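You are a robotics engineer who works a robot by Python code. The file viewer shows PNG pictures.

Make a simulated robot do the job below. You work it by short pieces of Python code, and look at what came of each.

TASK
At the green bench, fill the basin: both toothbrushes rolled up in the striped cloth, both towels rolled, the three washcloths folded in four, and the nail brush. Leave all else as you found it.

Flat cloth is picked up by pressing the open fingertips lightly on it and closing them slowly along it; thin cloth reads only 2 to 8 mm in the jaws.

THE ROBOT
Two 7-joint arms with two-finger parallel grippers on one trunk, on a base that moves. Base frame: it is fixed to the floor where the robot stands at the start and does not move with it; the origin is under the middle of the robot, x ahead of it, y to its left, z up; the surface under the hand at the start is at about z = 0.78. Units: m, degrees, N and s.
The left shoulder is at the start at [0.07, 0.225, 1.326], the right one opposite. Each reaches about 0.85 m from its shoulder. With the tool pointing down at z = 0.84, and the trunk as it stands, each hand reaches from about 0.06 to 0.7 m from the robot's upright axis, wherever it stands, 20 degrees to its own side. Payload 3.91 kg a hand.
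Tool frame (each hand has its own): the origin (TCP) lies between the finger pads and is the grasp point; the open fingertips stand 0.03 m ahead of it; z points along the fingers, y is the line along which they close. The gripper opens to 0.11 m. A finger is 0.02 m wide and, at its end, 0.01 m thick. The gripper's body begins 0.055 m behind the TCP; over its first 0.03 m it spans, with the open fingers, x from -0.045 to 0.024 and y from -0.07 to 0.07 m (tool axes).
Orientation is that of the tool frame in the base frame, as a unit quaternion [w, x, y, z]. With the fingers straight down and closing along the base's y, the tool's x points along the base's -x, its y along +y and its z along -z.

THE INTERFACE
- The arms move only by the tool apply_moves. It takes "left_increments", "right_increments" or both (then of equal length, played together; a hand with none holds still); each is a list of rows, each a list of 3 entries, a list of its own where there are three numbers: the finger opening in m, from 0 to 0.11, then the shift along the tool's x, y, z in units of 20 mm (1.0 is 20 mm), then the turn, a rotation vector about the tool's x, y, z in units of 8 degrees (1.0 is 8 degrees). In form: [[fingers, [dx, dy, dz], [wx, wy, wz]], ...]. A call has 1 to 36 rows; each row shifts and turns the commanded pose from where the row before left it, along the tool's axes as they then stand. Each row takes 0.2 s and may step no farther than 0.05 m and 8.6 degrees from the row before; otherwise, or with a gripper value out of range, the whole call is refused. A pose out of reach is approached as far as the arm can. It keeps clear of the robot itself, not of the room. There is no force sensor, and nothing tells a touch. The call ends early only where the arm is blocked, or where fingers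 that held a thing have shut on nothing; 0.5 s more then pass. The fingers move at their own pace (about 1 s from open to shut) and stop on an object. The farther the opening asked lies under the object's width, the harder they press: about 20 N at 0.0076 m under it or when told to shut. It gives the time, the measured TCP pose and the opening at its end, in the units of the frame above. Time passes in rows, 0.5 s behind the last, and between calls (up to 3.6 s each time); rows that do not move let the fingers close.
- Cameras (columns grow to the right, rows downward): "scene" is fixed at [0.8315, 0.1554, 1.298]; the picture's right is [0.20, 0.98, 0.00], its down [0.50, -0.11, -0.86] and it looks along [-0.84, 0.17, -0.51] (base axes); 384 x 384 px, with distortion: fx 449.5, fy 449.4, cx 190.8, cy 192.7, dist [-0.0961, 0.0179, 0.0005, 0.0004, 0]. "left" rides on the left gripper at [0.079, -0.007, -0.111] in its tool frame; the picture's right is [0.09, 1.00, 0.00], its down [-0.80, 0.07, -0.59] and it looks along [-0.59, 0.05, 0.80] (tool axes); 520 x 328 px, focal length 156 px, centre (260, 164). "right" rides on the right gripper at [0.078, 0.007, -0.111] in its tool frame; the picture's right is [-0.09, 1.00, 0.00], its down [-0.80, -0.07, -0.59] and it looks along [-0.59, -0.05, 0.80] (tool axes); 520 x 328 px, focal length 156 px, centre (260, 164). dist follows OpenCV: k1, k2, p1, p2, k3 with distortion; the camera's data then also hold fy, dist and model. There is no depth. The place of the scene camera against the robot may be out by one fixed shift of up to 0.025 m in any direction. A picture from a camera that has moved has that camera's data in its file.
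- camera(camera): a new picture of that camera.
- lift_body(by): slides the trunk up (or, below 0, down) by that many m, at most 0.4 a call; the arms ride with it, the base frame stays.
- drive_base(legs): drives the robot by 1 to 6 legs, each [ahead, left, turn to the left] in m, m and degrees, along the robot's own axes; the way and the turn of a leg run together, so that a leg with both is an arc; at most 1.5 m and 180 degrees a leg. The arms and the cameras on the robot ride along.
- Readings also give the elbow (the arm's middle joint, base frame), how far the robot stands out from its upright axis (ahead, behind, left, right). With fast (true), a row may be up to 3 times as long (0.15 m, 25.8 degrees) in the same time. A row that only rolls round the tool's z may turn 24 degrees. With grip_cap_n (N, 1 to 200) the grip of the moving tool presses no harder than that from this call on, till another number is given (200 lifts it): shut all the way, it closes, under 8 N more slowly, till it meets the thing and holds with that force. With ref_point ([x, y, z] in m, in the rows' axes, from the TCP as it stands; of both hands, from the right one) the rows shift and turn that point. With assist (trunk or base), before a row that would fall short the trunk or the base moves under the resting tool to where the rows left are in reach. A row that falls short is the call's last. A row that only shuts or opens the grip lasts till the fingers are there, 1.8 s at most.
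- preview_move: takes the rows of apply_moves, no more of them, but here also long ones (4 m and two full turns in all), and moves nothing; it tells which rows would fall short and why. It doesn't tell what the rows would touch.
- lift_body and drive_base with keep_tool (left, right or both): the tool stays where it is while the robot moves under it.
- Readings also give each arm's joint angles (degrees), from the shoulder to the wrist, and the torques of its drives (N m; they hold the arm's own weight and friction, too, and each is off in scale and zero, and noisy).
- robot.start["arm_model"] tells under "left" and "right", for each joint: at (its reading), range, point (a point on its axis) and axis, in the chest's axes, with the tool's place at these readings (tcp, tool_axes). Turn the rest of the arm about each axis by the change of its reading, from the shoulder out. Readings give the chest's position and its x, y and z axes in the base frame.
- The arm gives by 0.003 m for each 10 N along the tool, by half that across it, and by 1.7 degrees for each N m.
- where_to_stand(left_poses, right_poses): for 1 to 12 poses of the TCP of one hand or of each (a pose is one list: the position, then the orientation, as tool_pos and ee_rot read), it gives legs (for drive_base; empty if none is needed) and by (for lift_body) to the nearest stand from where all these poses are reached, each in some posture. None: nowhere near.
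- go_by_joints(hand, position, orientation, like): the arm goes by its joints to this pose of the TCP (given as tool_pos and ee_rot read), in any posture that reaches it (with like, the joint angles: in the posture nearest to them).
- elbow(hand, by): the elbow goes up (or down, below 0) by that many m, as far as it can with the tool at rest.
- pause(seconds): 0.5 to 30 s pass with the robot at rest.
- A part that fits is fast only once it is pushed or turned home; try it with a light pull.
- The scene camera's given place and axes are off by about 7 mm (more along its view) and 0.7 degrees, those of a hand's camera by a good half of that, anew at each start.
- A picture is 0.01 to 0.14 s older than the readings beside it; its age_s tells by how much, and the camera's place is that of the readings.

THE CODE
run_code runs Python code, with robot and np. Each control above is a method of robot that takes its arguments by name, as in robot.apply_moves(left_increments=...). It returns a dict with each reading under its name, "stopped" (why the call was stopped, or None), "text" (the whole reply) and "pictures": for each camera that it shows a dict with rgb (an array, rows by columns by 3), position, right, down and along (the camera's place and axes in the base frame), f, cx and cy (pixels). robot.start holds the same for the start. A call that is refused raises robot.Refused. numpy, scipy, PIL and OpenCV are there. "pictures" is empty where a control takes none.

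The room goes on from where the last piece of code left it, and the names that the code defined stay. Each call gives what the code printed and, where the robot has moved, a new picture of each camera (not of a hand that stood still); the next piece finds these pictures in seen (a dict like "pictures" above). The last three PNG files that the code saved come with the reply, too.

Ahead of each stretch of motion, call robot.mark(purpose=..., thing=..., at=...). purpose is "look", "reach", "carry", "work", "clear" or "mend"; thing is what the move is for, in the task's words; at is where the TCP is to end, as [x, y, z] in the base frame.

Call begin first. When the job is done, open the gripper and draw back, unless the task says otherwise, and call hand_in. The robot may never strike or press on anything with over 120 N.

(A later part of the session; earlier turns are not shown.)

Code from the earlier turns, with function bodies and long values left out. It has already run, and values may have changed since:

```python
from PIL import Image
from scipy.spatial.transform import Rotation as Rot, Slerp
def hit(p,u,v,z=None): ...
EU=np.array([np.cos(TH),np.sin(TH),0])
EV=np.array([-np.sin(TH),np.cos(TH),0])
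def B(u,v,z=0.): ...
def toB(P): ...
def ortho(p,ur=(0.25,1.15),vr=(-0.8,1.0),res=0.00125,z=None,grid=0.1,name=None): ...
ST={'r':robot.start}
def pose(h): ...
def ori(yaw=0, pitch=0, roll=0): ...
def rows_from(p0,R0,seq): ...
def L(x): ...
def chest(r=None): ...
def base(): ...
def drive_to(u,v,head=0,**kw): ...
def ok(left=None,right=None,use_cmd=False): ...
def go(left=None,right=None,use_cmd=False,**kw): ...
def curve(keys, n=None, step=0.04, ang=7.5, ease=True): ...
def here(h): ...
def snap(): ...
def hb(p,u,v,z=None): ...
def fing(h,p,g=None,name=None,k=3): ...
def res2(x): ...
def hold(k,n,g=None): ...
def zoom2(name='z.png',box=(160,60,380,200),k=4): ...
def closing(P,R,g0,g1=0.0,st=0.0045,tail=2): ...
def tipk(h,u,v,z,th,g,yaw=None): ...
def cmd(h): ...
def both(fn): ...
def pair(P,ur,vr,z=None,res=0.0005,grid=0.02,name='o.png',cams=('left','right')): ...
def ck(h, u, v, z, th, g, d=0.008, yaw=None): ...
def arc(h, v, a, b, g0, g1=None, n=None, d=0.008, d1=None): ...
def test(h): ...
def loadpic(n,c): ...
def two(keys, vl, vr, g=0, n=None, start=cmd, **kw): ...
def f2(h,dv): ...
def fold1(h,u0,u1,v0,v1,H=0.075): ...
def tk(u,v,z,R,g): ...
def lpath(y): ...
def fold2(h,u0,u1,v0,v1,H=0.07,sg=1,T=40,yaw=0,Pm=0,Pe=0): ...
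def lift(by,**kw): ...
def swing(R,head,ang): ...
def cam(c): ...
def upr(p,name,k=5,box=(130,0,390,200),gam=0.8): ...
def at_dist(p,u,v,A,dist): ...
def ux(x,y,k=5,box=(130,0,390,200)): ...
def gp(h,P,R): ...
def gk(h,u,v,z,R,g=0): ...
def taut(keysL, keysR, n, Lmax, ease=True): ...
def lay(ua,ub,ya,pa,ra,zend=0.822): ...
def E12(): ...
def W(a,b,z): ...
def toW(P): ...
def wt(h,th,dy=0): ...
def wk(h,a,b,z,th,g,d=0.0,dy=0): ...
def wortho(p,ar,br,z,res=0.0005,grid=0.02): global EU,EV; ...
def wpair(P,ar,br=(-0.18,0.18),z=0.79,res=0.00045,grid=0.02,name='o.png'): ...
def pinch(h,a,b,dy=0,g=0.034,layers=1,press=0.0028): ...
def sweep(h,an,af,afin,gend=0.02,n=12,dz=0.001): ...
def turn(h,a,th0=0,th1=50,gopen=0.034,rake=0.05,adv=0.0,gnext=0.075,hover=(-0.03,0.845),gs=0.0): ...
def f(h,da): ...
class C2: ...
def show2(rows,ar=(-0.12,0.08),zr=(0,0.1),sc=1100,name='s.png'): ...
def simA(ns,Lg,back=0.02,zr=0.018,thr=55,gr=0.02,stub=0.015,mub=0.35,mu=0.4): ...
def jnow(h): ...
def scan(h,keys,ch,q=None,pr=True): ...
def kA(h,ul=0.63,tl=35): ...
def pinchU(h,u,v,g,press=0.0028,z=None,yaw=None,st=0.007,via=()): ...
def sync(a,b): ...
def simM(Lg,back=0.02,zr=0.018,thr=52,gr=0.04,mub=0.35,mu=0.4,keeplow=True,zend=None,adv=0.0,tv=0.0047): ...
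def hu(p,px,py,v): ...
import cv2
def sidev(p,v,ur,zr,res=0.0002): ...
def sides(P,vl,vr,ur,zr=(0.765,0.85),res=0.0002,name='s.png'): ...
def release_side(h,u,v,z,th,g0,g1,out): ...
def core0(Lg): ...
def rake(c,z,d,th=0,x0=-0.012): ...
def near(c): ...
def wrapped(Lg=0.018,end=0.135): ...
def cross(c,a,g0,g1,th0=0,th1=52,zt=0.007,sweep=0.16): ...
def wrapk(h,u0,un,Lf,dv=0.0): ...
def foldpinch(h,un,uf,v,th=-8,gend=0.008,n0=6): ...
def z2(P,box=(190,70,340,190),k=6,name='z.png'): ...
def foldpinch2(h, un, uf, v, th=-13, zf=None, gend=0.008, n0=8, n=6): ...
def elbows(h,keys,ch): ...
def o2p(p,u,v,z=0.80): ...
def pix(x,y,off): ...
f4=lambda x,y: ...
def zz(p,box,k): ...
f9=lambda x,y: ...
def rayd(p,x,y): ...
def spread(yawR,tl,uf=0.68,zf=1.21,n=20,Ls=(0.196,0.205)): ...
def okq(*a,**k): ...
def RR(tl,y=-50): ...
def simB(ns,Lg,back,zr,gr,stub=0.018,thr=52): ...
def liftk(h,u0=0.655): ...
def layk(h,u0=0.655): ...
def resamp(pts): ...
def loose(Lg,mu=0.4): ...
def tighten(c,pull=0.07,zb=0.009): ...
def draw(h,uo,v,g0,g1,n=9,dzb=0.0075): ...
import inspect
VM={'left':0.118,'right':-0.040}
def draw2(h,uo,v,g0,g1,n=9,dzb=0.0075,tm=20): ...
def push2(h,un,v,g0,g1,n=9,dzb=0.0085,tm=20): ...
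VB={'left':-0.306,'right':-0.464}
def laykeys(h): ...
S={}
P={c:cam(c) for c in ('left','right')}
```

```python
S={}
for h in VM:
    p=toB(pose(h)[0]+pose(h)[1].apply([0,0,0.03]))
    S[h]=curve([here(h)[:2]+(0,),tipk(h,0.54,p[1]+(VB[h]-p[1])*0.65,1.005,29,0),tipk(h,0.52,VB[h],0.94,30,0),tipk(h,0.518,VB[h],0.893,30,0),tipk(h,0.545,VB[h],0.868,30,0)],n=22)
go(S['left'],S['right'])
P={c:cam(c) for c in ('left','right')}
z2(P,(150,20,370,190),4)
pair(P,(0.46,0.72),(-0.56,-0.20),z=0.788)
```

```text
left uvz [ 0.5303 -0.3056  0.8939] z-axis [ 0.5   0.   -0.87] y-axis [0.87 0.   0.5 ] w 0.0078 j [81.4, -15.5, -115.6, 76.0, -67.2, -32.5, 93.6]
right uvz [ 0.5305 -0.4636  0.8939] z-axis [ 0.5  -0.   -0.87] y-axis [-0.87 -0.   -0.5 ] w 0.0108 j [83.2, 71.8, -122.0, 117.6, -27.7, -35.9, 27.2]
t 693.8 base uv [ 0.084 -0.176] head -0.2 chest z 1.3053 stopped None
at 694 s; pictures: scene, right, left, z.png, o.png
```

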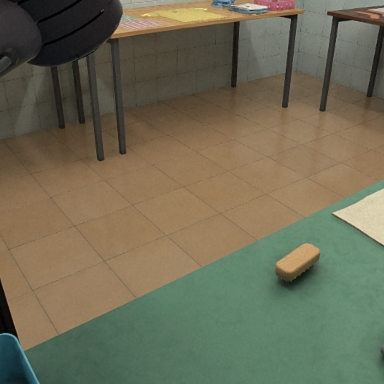

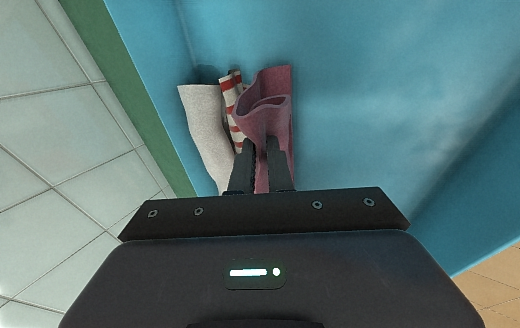

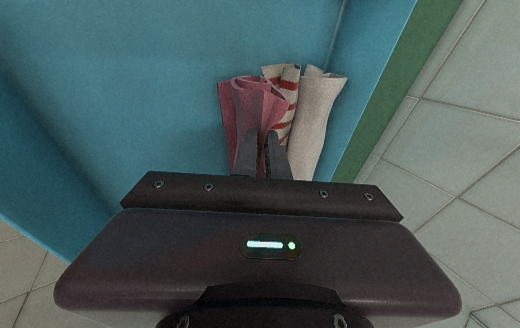

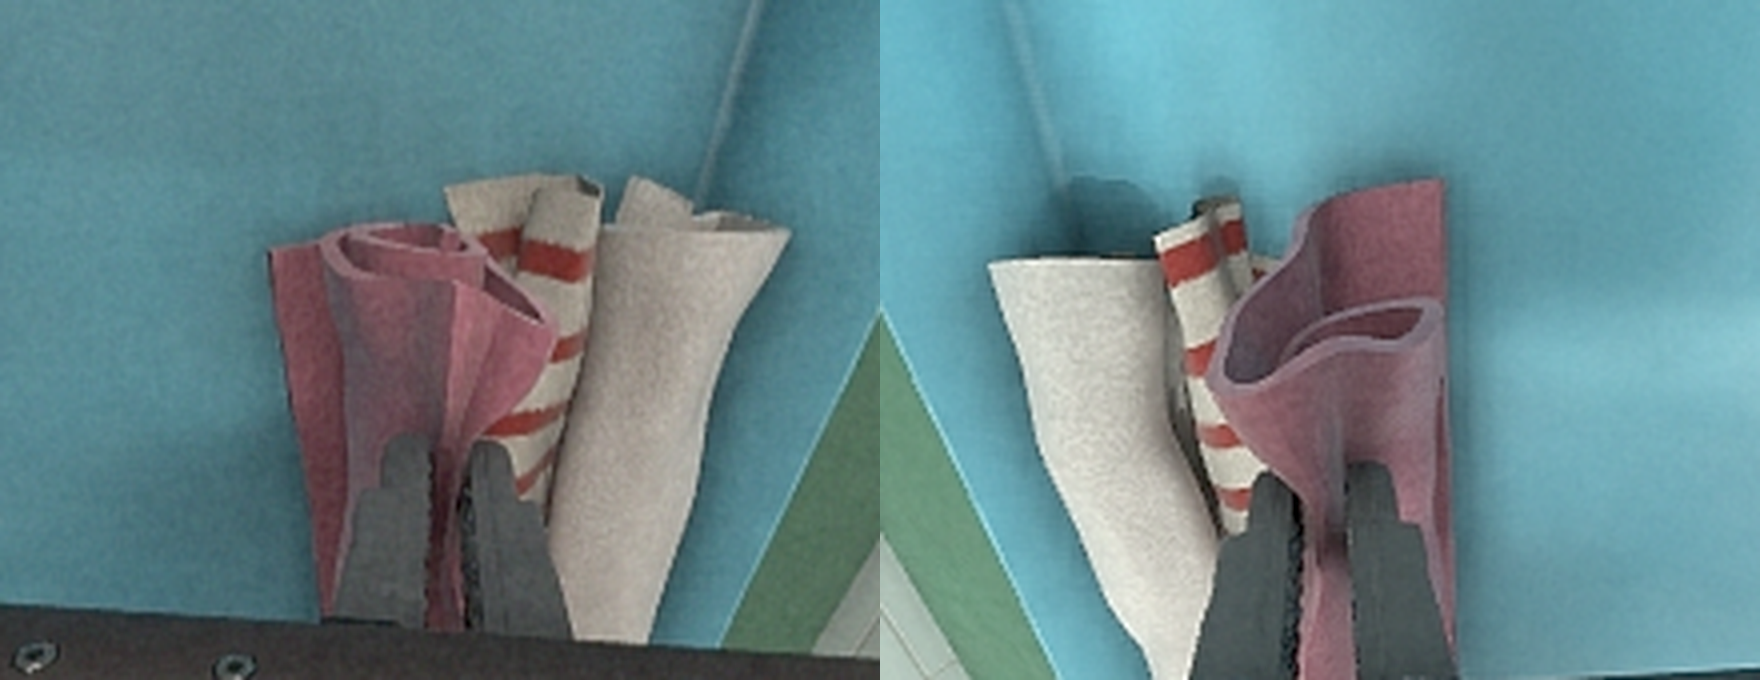

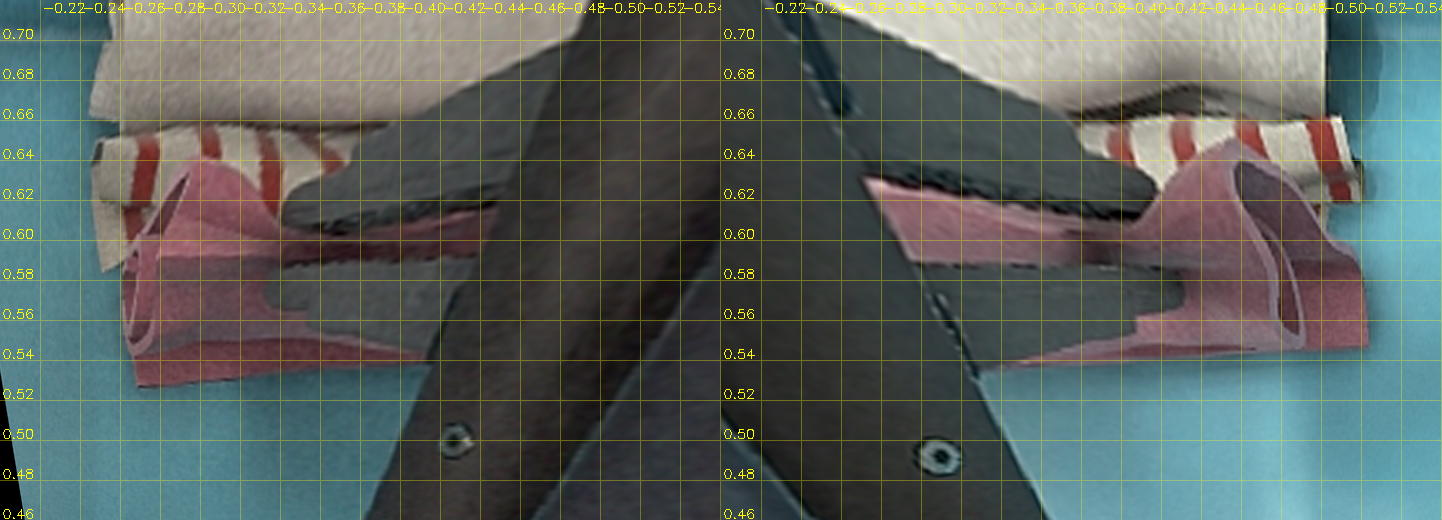

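```python
S={}
for h in VM:
    v=VB[h]; dz=0.003 if h=='left' else 0
    S[h]=curve([cmd(h),tipk(h,0.578,v,0.852+dz,30,0),tipk(h,0.597,v,0.831+dz,31,0),tipk(h,0.586,v,0.821+dz,36,0),tipk(h,0.569,v,0.813,41,0)],n=12)
go(S['left'],S['right'],use_cmd=True)
P={c:cam(c) for c in ('left','right')}
z2(P,(150,20,370,190),4)
pair(P,(0.46,0.72),(-0.56,-0.20),z=0.79)
```

```text
left uvz [ 0.5486 -0.3056  0.8365] z-axis [ 0.66  0.   -0.75] y-axis [ 0.75 -0.    0.66] w 0.0078 j [65.7, -13.0, -114.4, 67.0, -54.3, -55.4, 75.9]
right uvz [ 0.5504 -0.4631  0.8377] z-axis [ 0.66 -0.   -0.75] y-axis [-0.75  0.   -0.66] w 0.0111 j [68.0, 65.5, -124.1, 107.6, 6.9, -39.5, 9.2]
t 696.6 base uv [ 0.084 -0.176] head -0.2 chest z 1.3049 stopped None
at 697 s; pictures: scene, right, left, z.png, o.png
```

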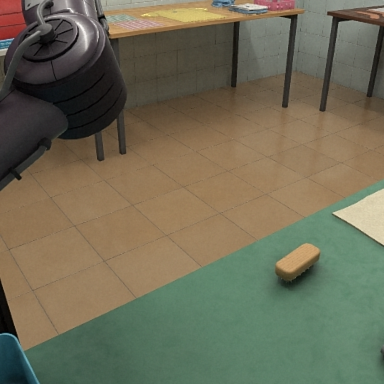

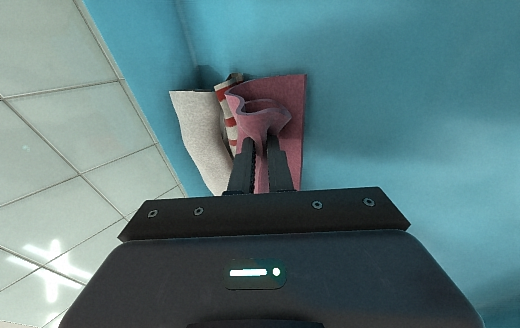

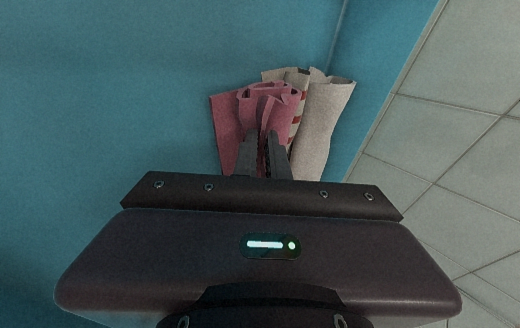

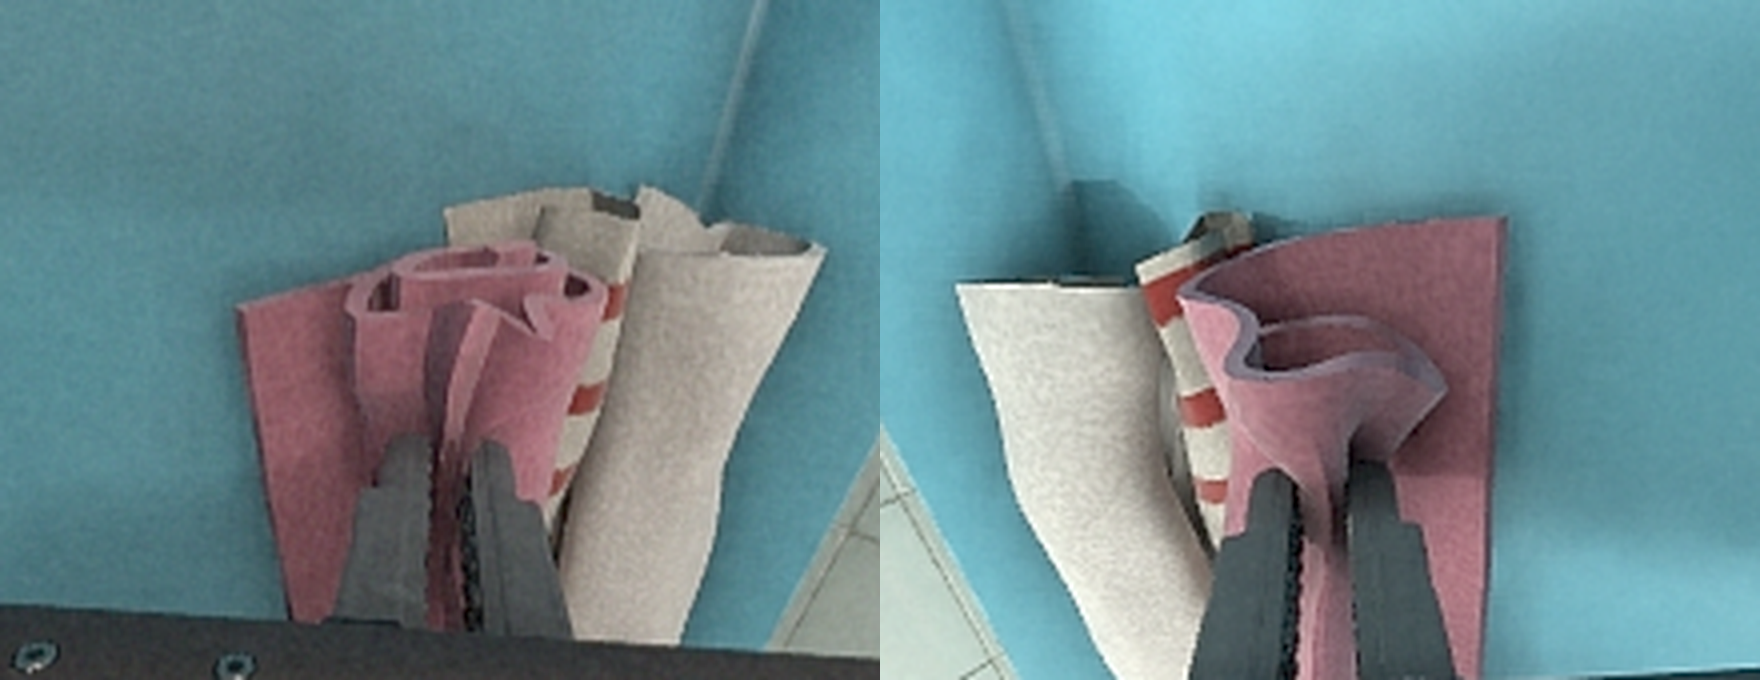

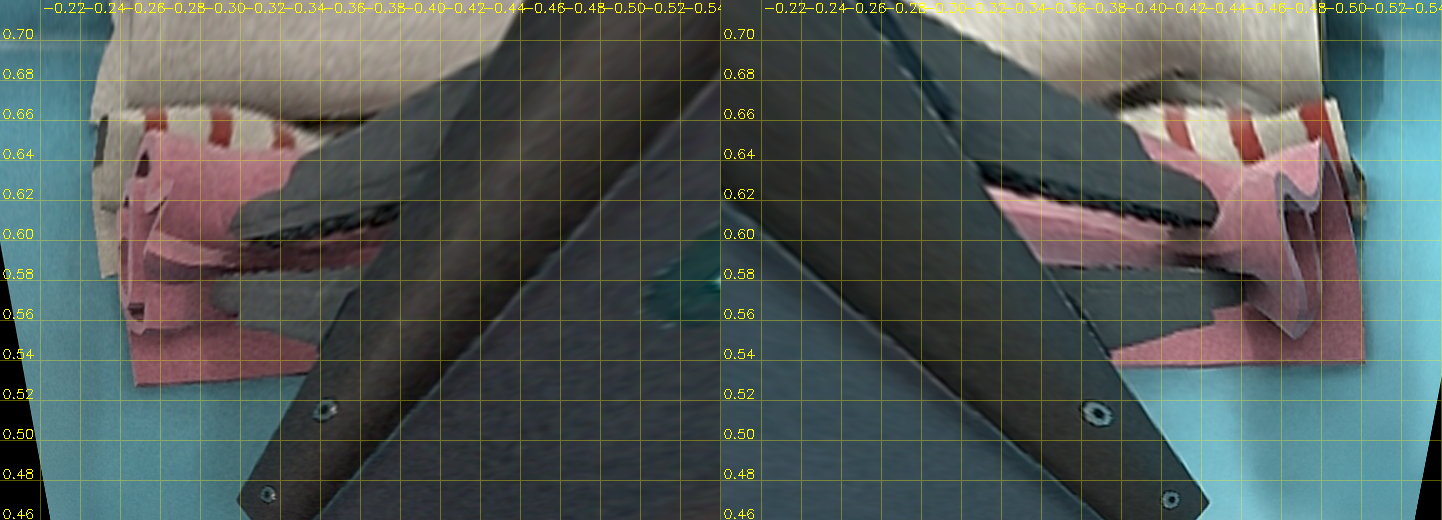

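```python
S={};S2={}
for h in VB:
    v=VB[h]; u=0.550 if h=='left' else 0.553
    S[h]=curve([cmd(h),tipk(h,(u+0.569)/2,v,0.815,40,0),tipk(h,u,v,0.812,39,0)],n=4)
    s=[tipk(h,u,v,0.812+0.003*i,39,g) for i,g in ((1,0.016),(2,0.026),(3,0.034))]
    s+=hold(s[-1],1)
    s+=curve([s[-1],tipk(h,u-0.014,v,0.85,35,0.036),tipk(h,u-0.012,v,0.905,30,0.04)],n=7)
    S2[h]=s
robot.mark(purpose='work',thing='pink towel',at=L(S['left'][-1][0]))
print(ok(S['left']+S2['left'],S['right']+S2['right'],True))
go(S['left'],S['right'],use_cmd=True,quiet=True)
robot.mark(purpose='clear',thing='pink towel',at=L(S2['left'][-1][0]))
go(S2['left'],S2['right'],use_cmd=True)
P={c:cam(c) for c in ('left','right')}
z2(P,(150,20,370,190),4)
pair(P,(0.46,0.72),(-0.56,-0.20),z=0.80)
```

```text
True
left uvz [ 0.523  -0.3062  0.9317] z-axis [ 0.5   0.   -0.87] y-axis [ 0.87 -0.    0.5 ] w 0.0389 j [70.4, -9.6, -95.9, 78.4, -81.9, -48.5, 87.0]
right uvz [ 0.5269 -0.4643  0.9316] z-axis [ 0.5   0.   -0.87] y-axis [-0.87  0.   -0.5 ] w 0.0386 j [80.6, 77.1, -111.7, 122.6, -36.7, -35.7, 29.0]
t 700.5 base uv [ 0.084 -0.176] head -0.2 chest z 1.3055 stopped None
at 700 s; pictures: scene, right, left, z.png, o.png
```

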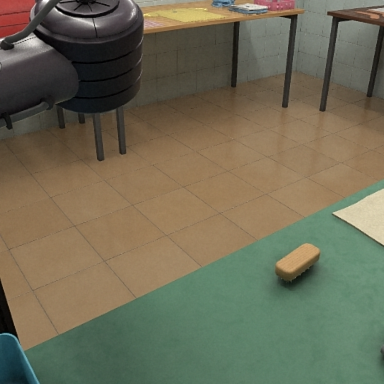

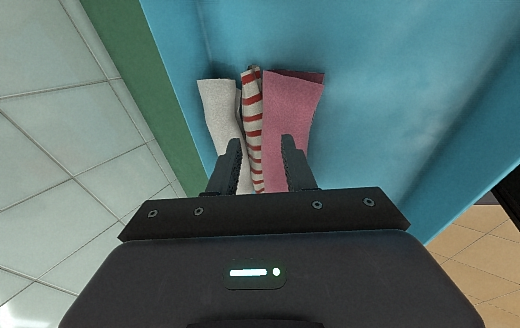

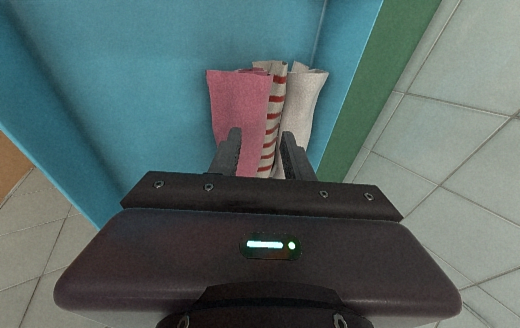

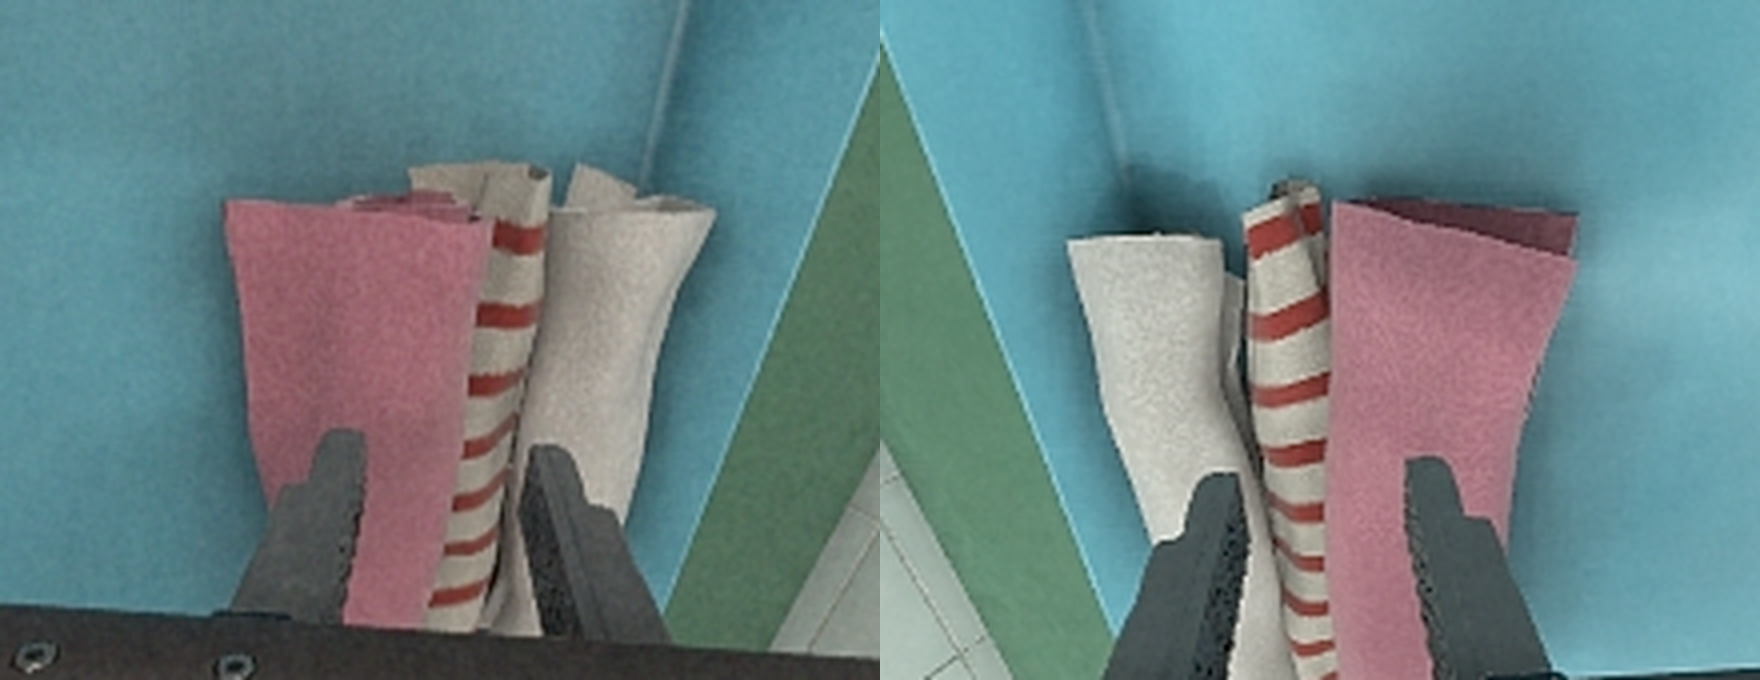

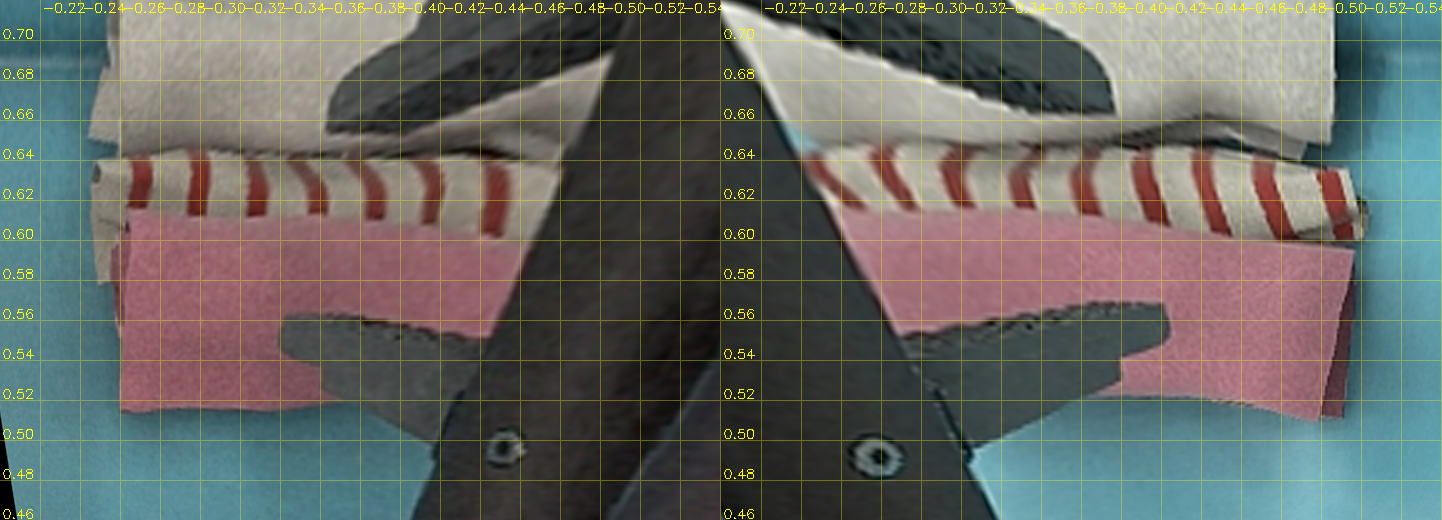

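```python
PB0=P
sp=robot.start['pictures']
for c in sp: print(c,toB(np.array(sp[c]['position'])).round(2))
im=np.vstack([np.array(Image.fromarray(sp[c]['rgb']).resize((1300,820),Image.LANCZOS)) for c in ('left','right')])
Image.fromarray(im).save('a.png')
Image.fromarray(sp['scene']['rgb']).resize((900,900),Image.LANCZOS).save('b.png')
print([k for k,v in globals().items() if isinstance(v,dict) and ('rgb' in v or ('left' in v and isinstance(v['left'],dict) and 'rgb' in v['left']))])
import os; print(os.listdir('.'))
```

```text
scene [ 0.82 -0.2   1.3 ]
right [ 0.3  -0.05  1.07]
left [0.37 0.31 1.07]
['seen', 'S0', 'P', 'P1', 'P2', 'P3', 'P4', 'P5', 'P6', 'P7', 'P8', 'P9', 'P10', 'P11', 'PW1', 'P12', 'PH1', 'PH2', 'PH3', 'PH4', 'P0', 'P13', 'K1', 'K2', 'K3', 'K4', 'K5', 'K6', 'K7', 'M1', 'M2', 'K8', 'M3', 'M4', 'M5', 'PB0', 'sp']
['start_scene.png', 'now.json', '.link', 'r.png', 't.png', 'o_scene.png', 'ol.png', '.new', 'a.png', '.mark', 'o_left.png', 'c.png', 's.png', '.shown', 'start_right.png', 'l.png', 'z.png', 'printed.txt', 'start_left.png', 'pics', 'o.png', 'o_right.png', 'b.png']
at 700 s; pictures: a.png, b.png
```

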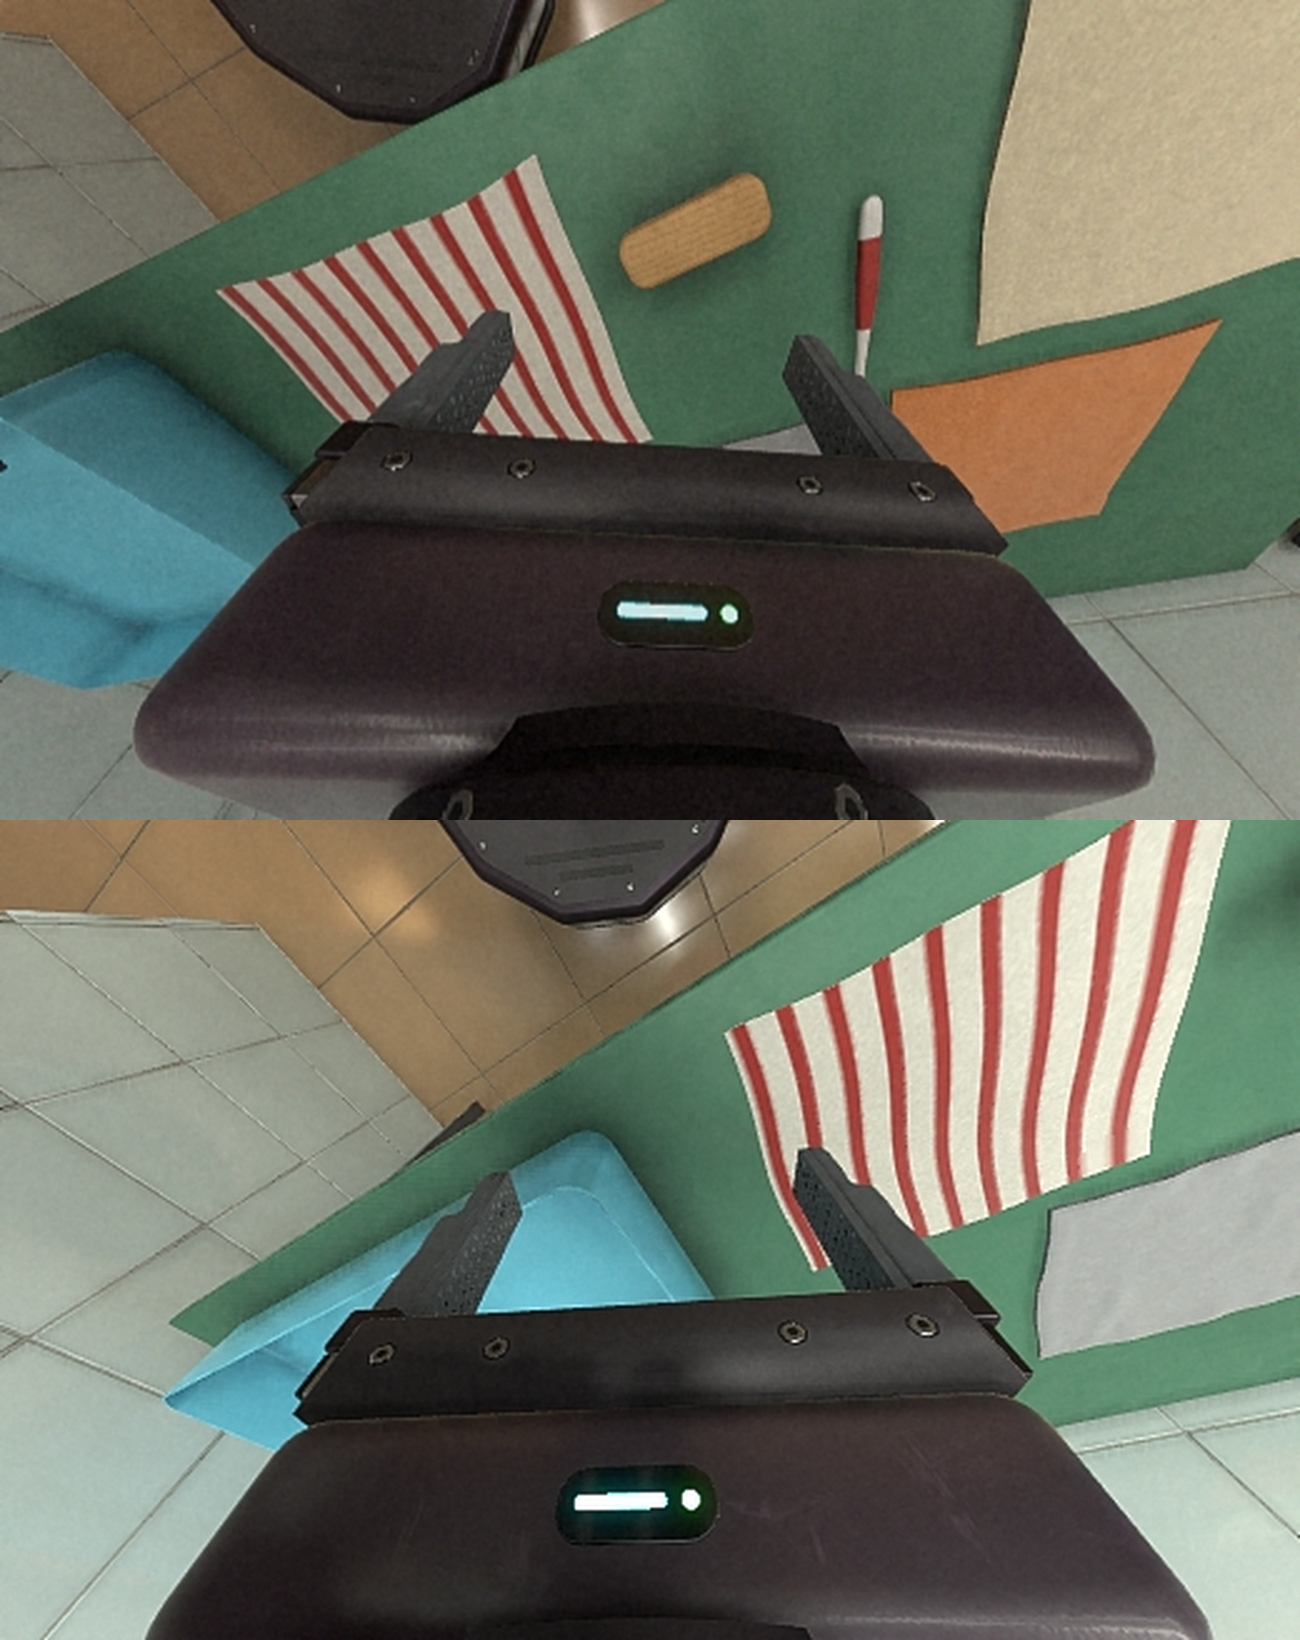

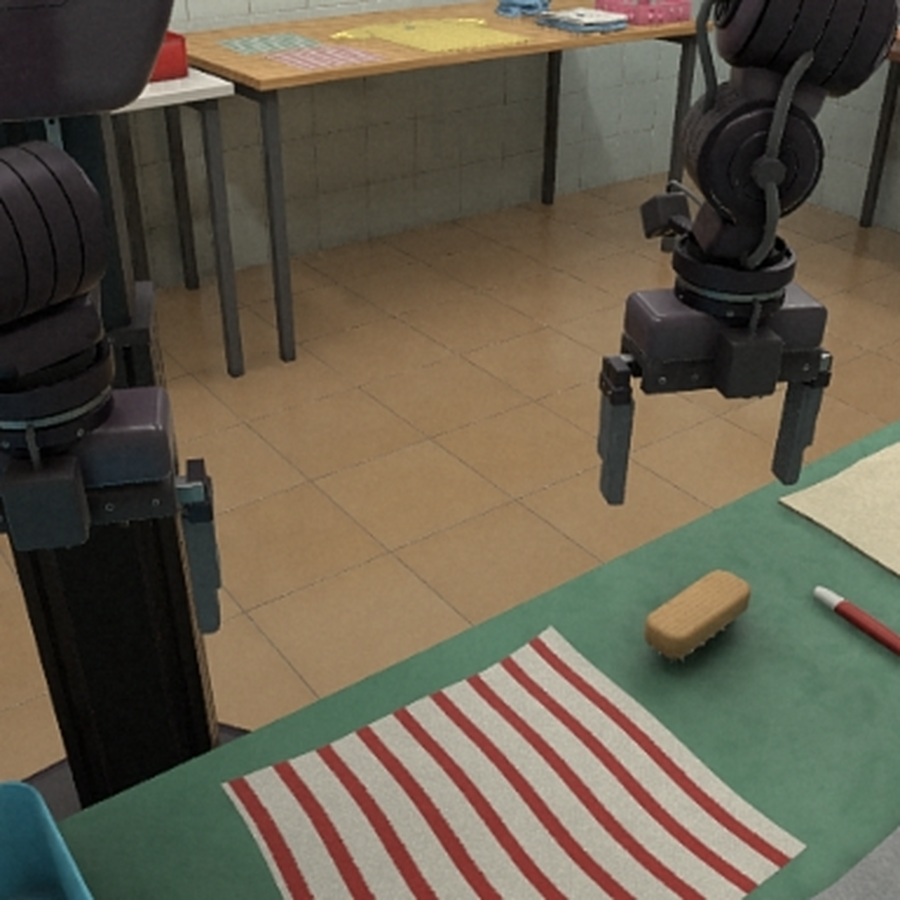

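```python
print('leg foot',hb(sp['right'],478/2.5,287/2.5,0.0),hb(sp['right'],466/2.5,286/2.5,0.0),hb(sp['right'],485/2.5,292/2.5,0.0))
print('base rim',[np.round(np.linalg.norm(hit(sp['right'],x/2.5,y/2.5,z)[:2]),3) for x,y in ((545,103),(630,103),(478,60),(700,58)) for z in (0.15,0.25)])
def vprev(st,left=None,right=None,pr=True):
    # preview as if the robot stood at st=(u,v,head,chest z)
    bu,bv,hd=base(); cz=chest()[0][2]
    Rz=Rot.from_euler('z',hd-st[2],degrees=True)
    f=lambda k:(Rz.apply(k[0]-B(st[0],st[1],0))+B(bu,bv,0)+np.array([0,0,cz-st[3]]),Rz*k[1],k[2])
    seqs={h:[f(k) for k in s] for h,s in (('left',left),('right',right)) if s}
    n=max(len(s) for s in seqs.values())
    for s in seqs.values(): s+=[s[-1]]*(n-len(s))
    rows={h:rows_from(*pose(h),seqs[h]) for h in seqs}
    t=robot.preview_move(**{h+'_increments':rows[h] for h in rows})['text']
    good='every row is in reach' in t
    if pr: print(st,'OK' if good else t[:420])
    return good
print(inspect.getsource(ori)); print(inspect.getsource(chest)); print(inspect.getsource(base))
print(robot.start['arm_model']['left'])
```

```text
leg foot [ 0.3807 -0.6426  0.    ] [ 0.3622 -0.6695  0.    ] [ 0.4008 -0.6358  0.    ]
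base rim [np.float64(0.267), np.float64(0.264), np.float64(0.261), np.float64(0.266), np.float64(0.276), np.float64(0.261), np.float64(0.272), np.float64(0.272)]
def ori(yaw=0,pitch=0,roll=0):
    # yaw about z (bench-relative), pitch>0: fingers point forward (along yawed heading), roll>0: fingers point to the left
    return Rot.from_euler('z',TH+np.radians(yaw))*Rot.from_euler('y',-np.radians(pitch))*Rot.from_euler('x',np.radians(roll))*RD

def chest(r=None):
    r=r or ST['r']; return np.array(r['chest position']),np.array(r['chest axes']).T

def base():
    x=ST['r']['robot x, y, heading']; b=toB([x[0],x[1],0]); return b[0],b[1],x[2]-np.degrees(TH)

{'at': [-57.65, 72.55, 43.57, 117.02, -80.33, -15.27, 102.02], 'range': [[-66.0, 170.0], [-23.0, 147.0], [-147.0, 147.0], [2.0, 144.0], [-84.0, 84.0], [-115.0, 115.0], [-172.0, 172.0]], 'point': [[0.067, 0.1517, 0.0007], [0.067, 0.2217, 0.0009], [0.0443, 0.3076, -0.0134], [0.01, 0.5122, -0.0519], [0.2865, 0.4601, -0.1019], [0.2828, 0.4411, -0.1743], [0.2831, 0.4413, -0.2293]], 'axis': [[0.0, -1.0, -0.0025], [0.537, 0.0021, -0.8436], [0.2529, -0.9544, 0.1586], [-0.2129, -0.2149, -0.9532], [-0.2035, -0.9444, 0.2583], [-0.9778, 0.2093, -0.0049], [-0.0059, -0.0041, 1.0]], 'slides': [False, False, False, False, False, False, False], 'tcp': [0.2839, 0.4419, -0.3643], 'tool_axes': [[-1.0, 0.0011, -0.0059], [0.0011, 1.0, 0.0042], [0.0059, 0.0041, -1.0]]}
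at 700 s; pictures: none, as the robot has not moved
```

```python
def f2keys(u0,v0,v1,sg,H=0.07,T=40,yaw=0,Pm=0,Pe=0,P0=0):
    D=v1-v0
    R=lambda t,p:Rot.from_rotvec(-np.radians(sg*t)*EU)*Rot.from_rotvec(-np.radians(p)*EV)*ori(yaw)
    ks=[(0.11,0.788+0.55*H,0.1,0.6*Pm),(0.45,0.788+H,0.35,Pm),(0.8,0.788+0.8*H,0.68,Pm),(0.96,0.819,0.92,(Pm+Pe)/2),(1,0.808,1,Pe)]
    return [tk(u0,v0,0.87,R(0,P0),0.042),tk(u0,v0,0.814,R(0,P0),0.042)]+[tk(u0,v0+D*k,z,R(T*t,p),0) for k,z,t,p in ks]+[tk(u0,v1+sg*0.028,0.823,R(T-2,Pe+4),0.026),tk(u0,v1+sg*0.025,0.86,R(15,15),0.04)]
kr=[tipk('right',0.655,0.48,0.87,20,0.034)]+f2keys(0.705,0.643,0.482,-1)
kl=[tipk('left',0.655,0.645,0.87,20,0.034),tk(0.62,0.86,0.92,ori(0,10),0.04)]
for st in [(0.296,0.52,0,1.305),(0.24,0.55,0,1.305),(0.22,0.55,15,1.305),(0.22,0.55,15,1.40),(0.2,0.57,20,1.305),(0.2,0.57,20,1.36),(0.17,0.58,15,1.305),(0.24,0.55,0,1.40)]:
    vprev(st,kl,kr)
```

```text
(0.296, 0.52, 0, 1.305) OK
(0.24, 0.55, 0, 1.305) OK
(0.22, 0.55, 15, 1.305) OK
(0.22, 0.55, 15, 1.4) OK
(0.2, 0.57, 20, 1.305) OK
(0.2, 0.57, 20, 1.36) OK
(0.17, 0.58, 15, 1.305) OK
(0.24, 0.55, 0, 1.4) right hand would fall short: row 3 (row 3: the arm would meet the robot's body; short by 0.013 m and 0.0 degrees; the last pose is in reach with the trunk moved by -0.4 m; with assist the robot looks for a place from which the rows are in reach)
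at 700 s; pictures: scene
```

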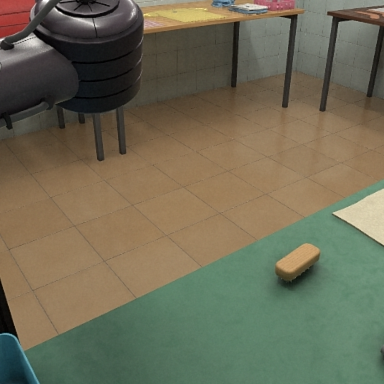

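```python
def wl(h,v,t0=12,t1=-5): 
    return [tipk(h,0.42,v,1.01,t0+8,0),tipk(h,0.405,v,0.90,t0,0),tipk(h,0.45,v,0.86,t0*0.6+t1*0.4,0),tipk(h,0.495,v,0.825,t0*0.2+t1*0.8,0),tipk(h,0.53,v,0.80,t1,0),tipk(h,0.535,v,0.9,t1+5,0.03)]
for st in [(0.0,-0.17,0,1.305),(0.0,-0.17,-20,1.305),(0.03,-0.17,-20,1.305),(0.03,-0.19,-30,1.305),(0.06,-0.19,-30,1.305),(0.03,-0.17,-20,1.38),(0.06,-0.19,-30,1.38)]:
    vprev(st,wl('left',-0.306),wl('right',-0.464))
```

```text
(0.0, -0.17, 0, 1.305) left hand would fall short: row 4, 5, 6 (row 4: the arm would meet the robot's body; short by 0.034 m and 3.0 degrees; no clear posture reaches the last pose from here; it does with the base 0.1 m ahead and 0.0 to the left; it does with the tool turned by [6.0, -14.0, 0.0] degrees about the base axes; with assist the robot looks for a place from which the rows are in reach)
(0.0, -0.17, -20, 1.305) OK
(0.03, -0.17, -20, 1.305) OK
(0.03, -0.19, -30, 1.305) right hand would fall short: row 5 (row 5: the arm would meet the robot's body; short by 0.017 m and 1.0 degrees; the last pose is in reach with the trunk moved by -0.05 m; with assist the robot looks for a place from which the rows are in reach)
(0.06, -0.19, -30, 1.305) OK
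(0.03, -0.17, -20, 1.38) OK
(0.06, -0.19, -30, 1.38) right hand would fall short: row 5 (row 5: the arm would meet the robot's body; short by 0.02 m and 1.0 degrees; the last pose is in reach with the trunk moved by -0.05 m; with assist the robot looks for a place from which the rows are in reach)
at 700 s; pictures: scene
```

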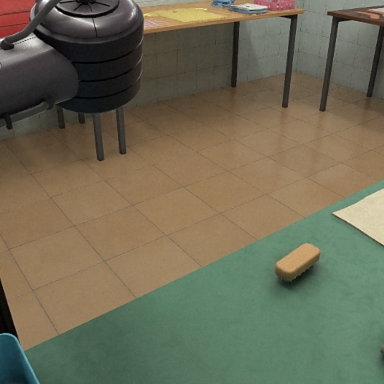

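```python
def patch(p,uc,vc,z,du=0.012,dv=0.02,res=0.0005):
    im=ortho(p,(uc-du,uc+du),(vc-dv,vc+dv),res=res,z=z,grid=0).astype(np.float32)
    g=im.mean(2); return g-cv2.GaussianBlur(g,(0,0),6)
for uc,vc in ((0.585,-0.37),(0.585,-0.39),(0.59,-0.385),(0.63,-0.38)):
    best=[]
    for z in np.arange(0.79,0.84,0.001):
        a,b=patch(PB0['left'],uc,vc,z),patch(PB0['right'],uc,vc,z)
        a=cv2.GaussianBlur(a,(0,0),1.5); b=cv2.GaussianBlur(b,(0,0),1.5)
        best.append((round(float(np.corrcoef(a.ravel(),b.ravel())[0,1]),2),round(z,3)))
    print(uc,vc,sorted(best)[-3:])
ims=[np.array(Image.fromarray(PB0[c]['rgb']).crop(b).resize((1320,600),Image.LANCZOS)) for c,b in (('left',(195,55,305,105)),('right',(225,55,335,105)))]
Image.fromarray((255*(np.vstack(ims)/255.)**0.7).astype(np.uint8)).save('z.png')
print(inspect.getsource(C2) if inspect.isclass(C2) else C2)
```

```text
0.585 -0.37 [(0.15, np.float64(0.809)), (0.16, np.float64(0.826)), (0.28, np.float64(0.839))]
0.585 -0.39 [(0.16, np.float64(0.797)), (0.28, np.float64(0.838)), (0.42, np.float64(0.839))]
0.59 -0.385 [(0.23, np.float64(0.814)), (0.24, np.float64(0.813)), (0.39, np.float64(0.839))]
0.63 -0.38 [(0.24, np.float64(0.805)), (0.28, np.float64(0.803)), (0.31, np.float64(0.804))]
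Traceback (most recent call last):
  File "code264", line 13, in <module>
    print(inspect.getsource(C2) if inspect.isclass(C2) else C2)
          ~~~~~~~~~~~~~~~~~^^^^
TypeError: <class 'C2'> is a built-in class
at 700 s; pictures: z.png
```

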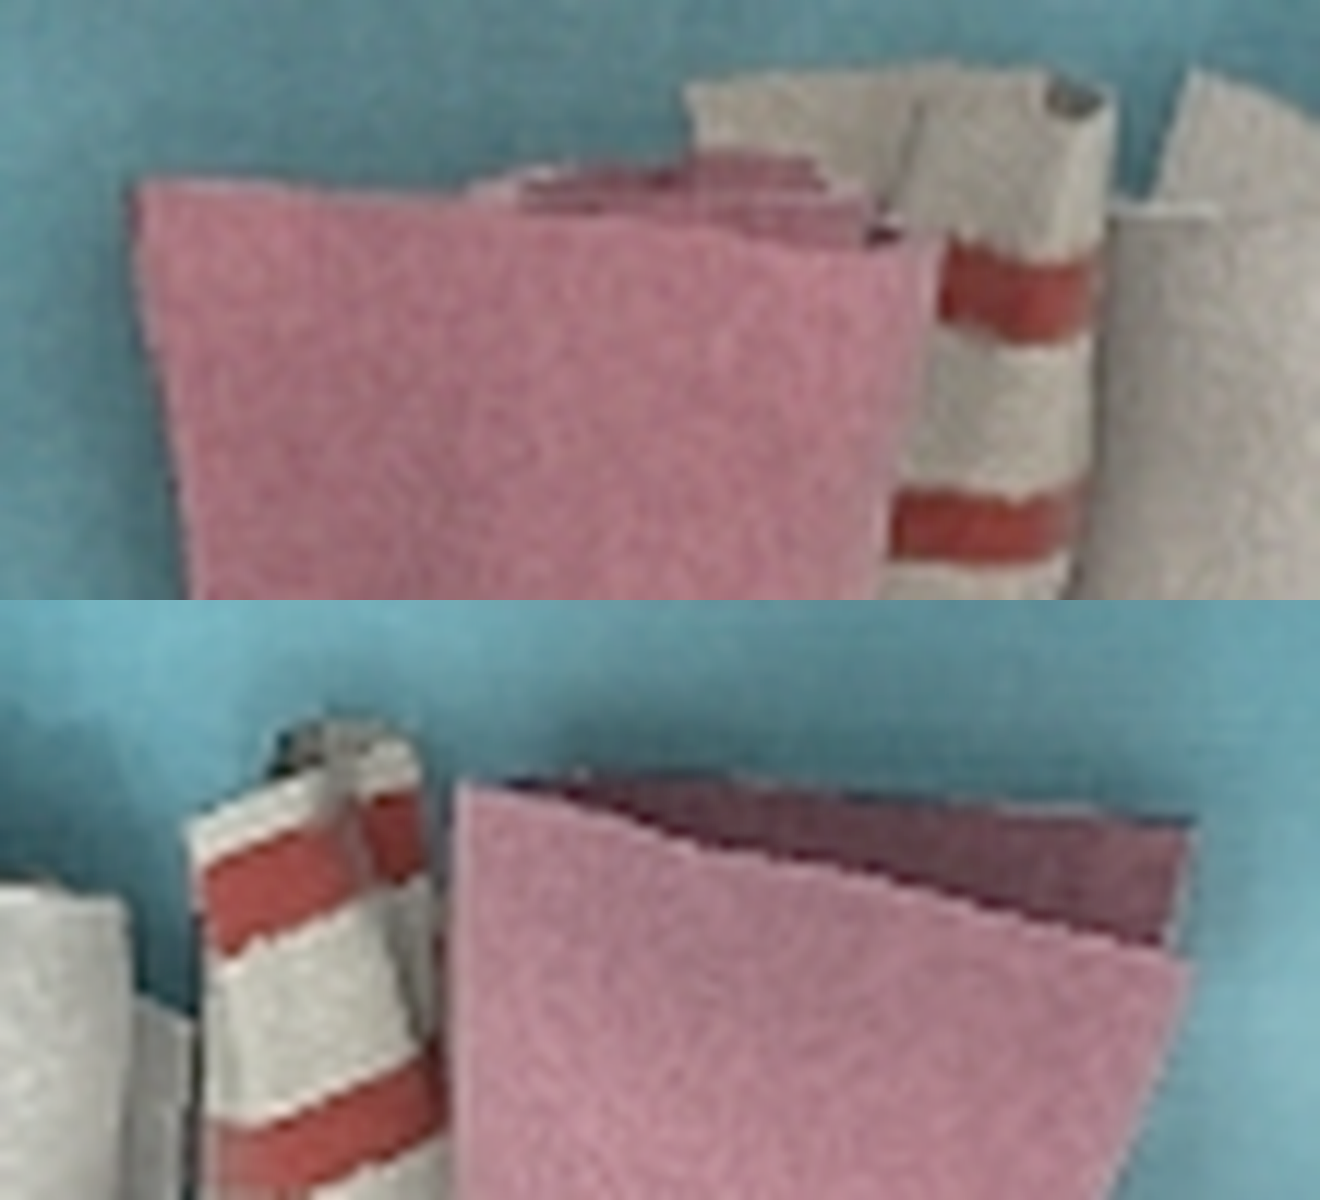

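```python
bu,bv,_=base()
tgt={'left':(0.845,0.633),'right':(0.838,0.472)}; ST1=(0.296,0.52)
robot.mark(purpose='reach',thing='orange washcloth',at=L(B(0.855,0.633,0.814)))
S={}
for h in tgt:
    u,v=tgt[h][0]-ST1[0]+bu,tgt[h][1]-ST1[1]+bv
    S[h]=curve([here(h),tipk(h,0.57,VB[h]+(v-VB[h])*0.45,0.925,22,0.036),tipk(h,u,v,0.905,4,0.034)],n=11)
go(S['left'],S['right'],quiet=True)
drive_to(*ST1,0)
P={c:cam(c) for c in ('left','right')}
pair(P,(0.60,0.94),(0.38,0.74),z=0.783)
```

```text
left uvz [0.8421 0.6131 0.9346] z-axis [ 0.08 -0.   -1.  ] y-axis [ 1.   -0.01  0.08] w 0.0359 j [86.8, 23.5, -105.6, 78.6, -70.2, -3.3, 55.6]
right uvz [0.834  0.4521 0.9341] z-axis [ 0.07 -0.   -1.  ] y-axis [-1.    0.01 -0.07] w 0.0354 j [83.7, 14.6, -101.0, 72.9, -74.0, -5.8, 58.4]
t 708.0 base uv [0.296 0.51 ] head -0.9 chest z 1.3058 stopped None
at 708 s; pictures: scene, right, left, o.png
```

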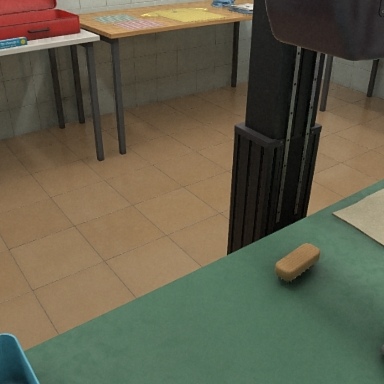

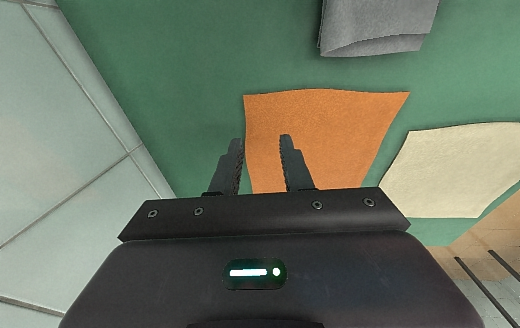

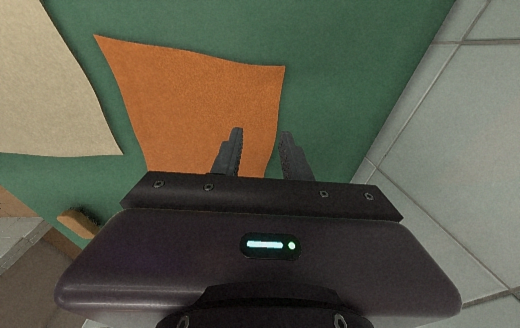

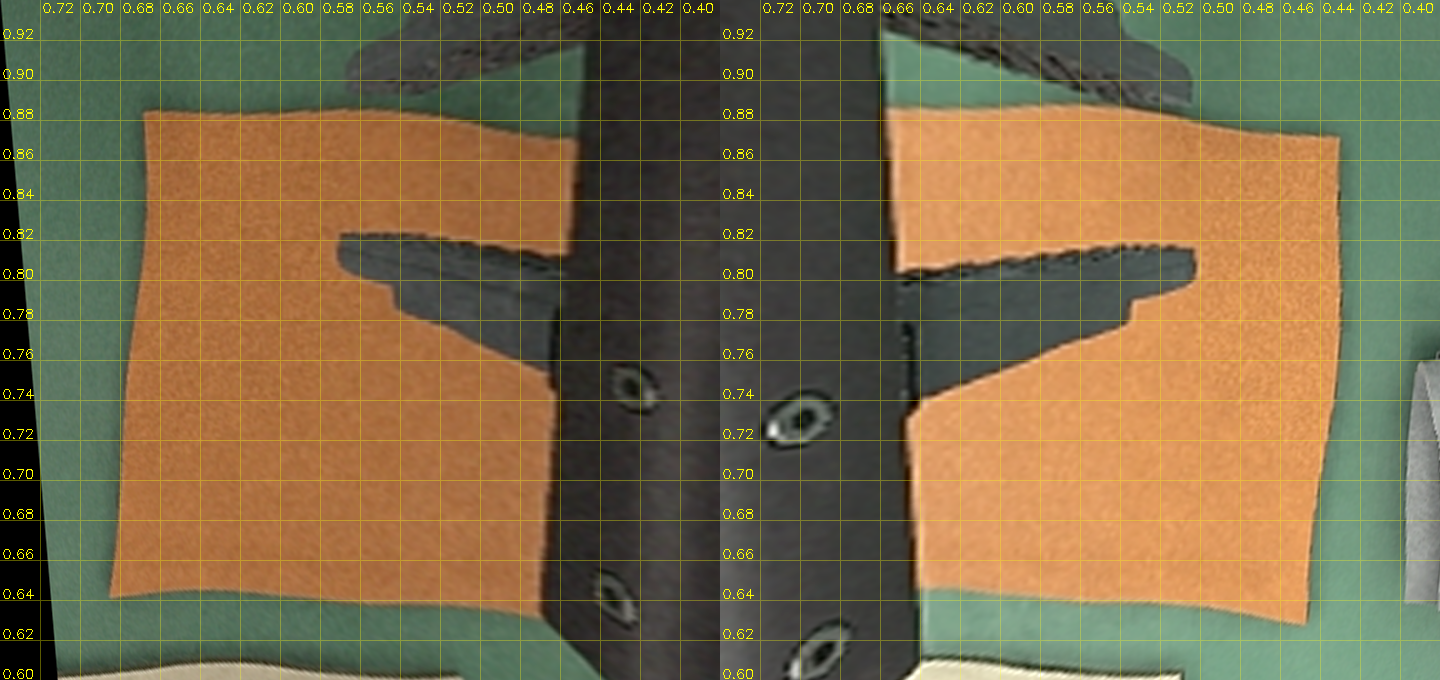

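```python
ZW={'left':0.7843,'right':0.7834}
F={'left':(0.850,0.679,0.628,0.645),'right':(0.841,0.670,0.471,0.487)}
S={}
for h in F:
    u0,u1,v0,v1=F[h]
    k=tipk(h,u0,v0,ZW[h]-0.003,0,0.034)
    S[h]=curve([here(h),tipk(h,u0,v0,0.815,0,0.034),k],n=9)+hold(k,1)+closing(k[0],k[1],0.034,0,0.007,3)
go(S['left'],S['right'])
P={c:cam(c) for c in ('left','right')}
z2(P,(190,70,340,190),6)
```

```text
left uvz [0.8509 0.6291 0.8144] z-axis [ 0. -0. -1.] y-axis [ 1. -0.  0.] w 0.0081 j [73.9, 14.4, -110.2, 54.5, -61.0, 0.7, 44.0]
right uvz [0.8414 0.4728 0.8137] z-axis [ 0. -0. -1.] y-axis [-1. -0. -0.] w 0.007 j [71.1, -0.2, -107.5, 43.3, -64.3, -1.2, 45.2]
t 718.1 base uv [0.296 0.51 ] head -0.9 chest z 1.3059 stopped None
at 718 s; pictures: scene, right, left, z.png
```

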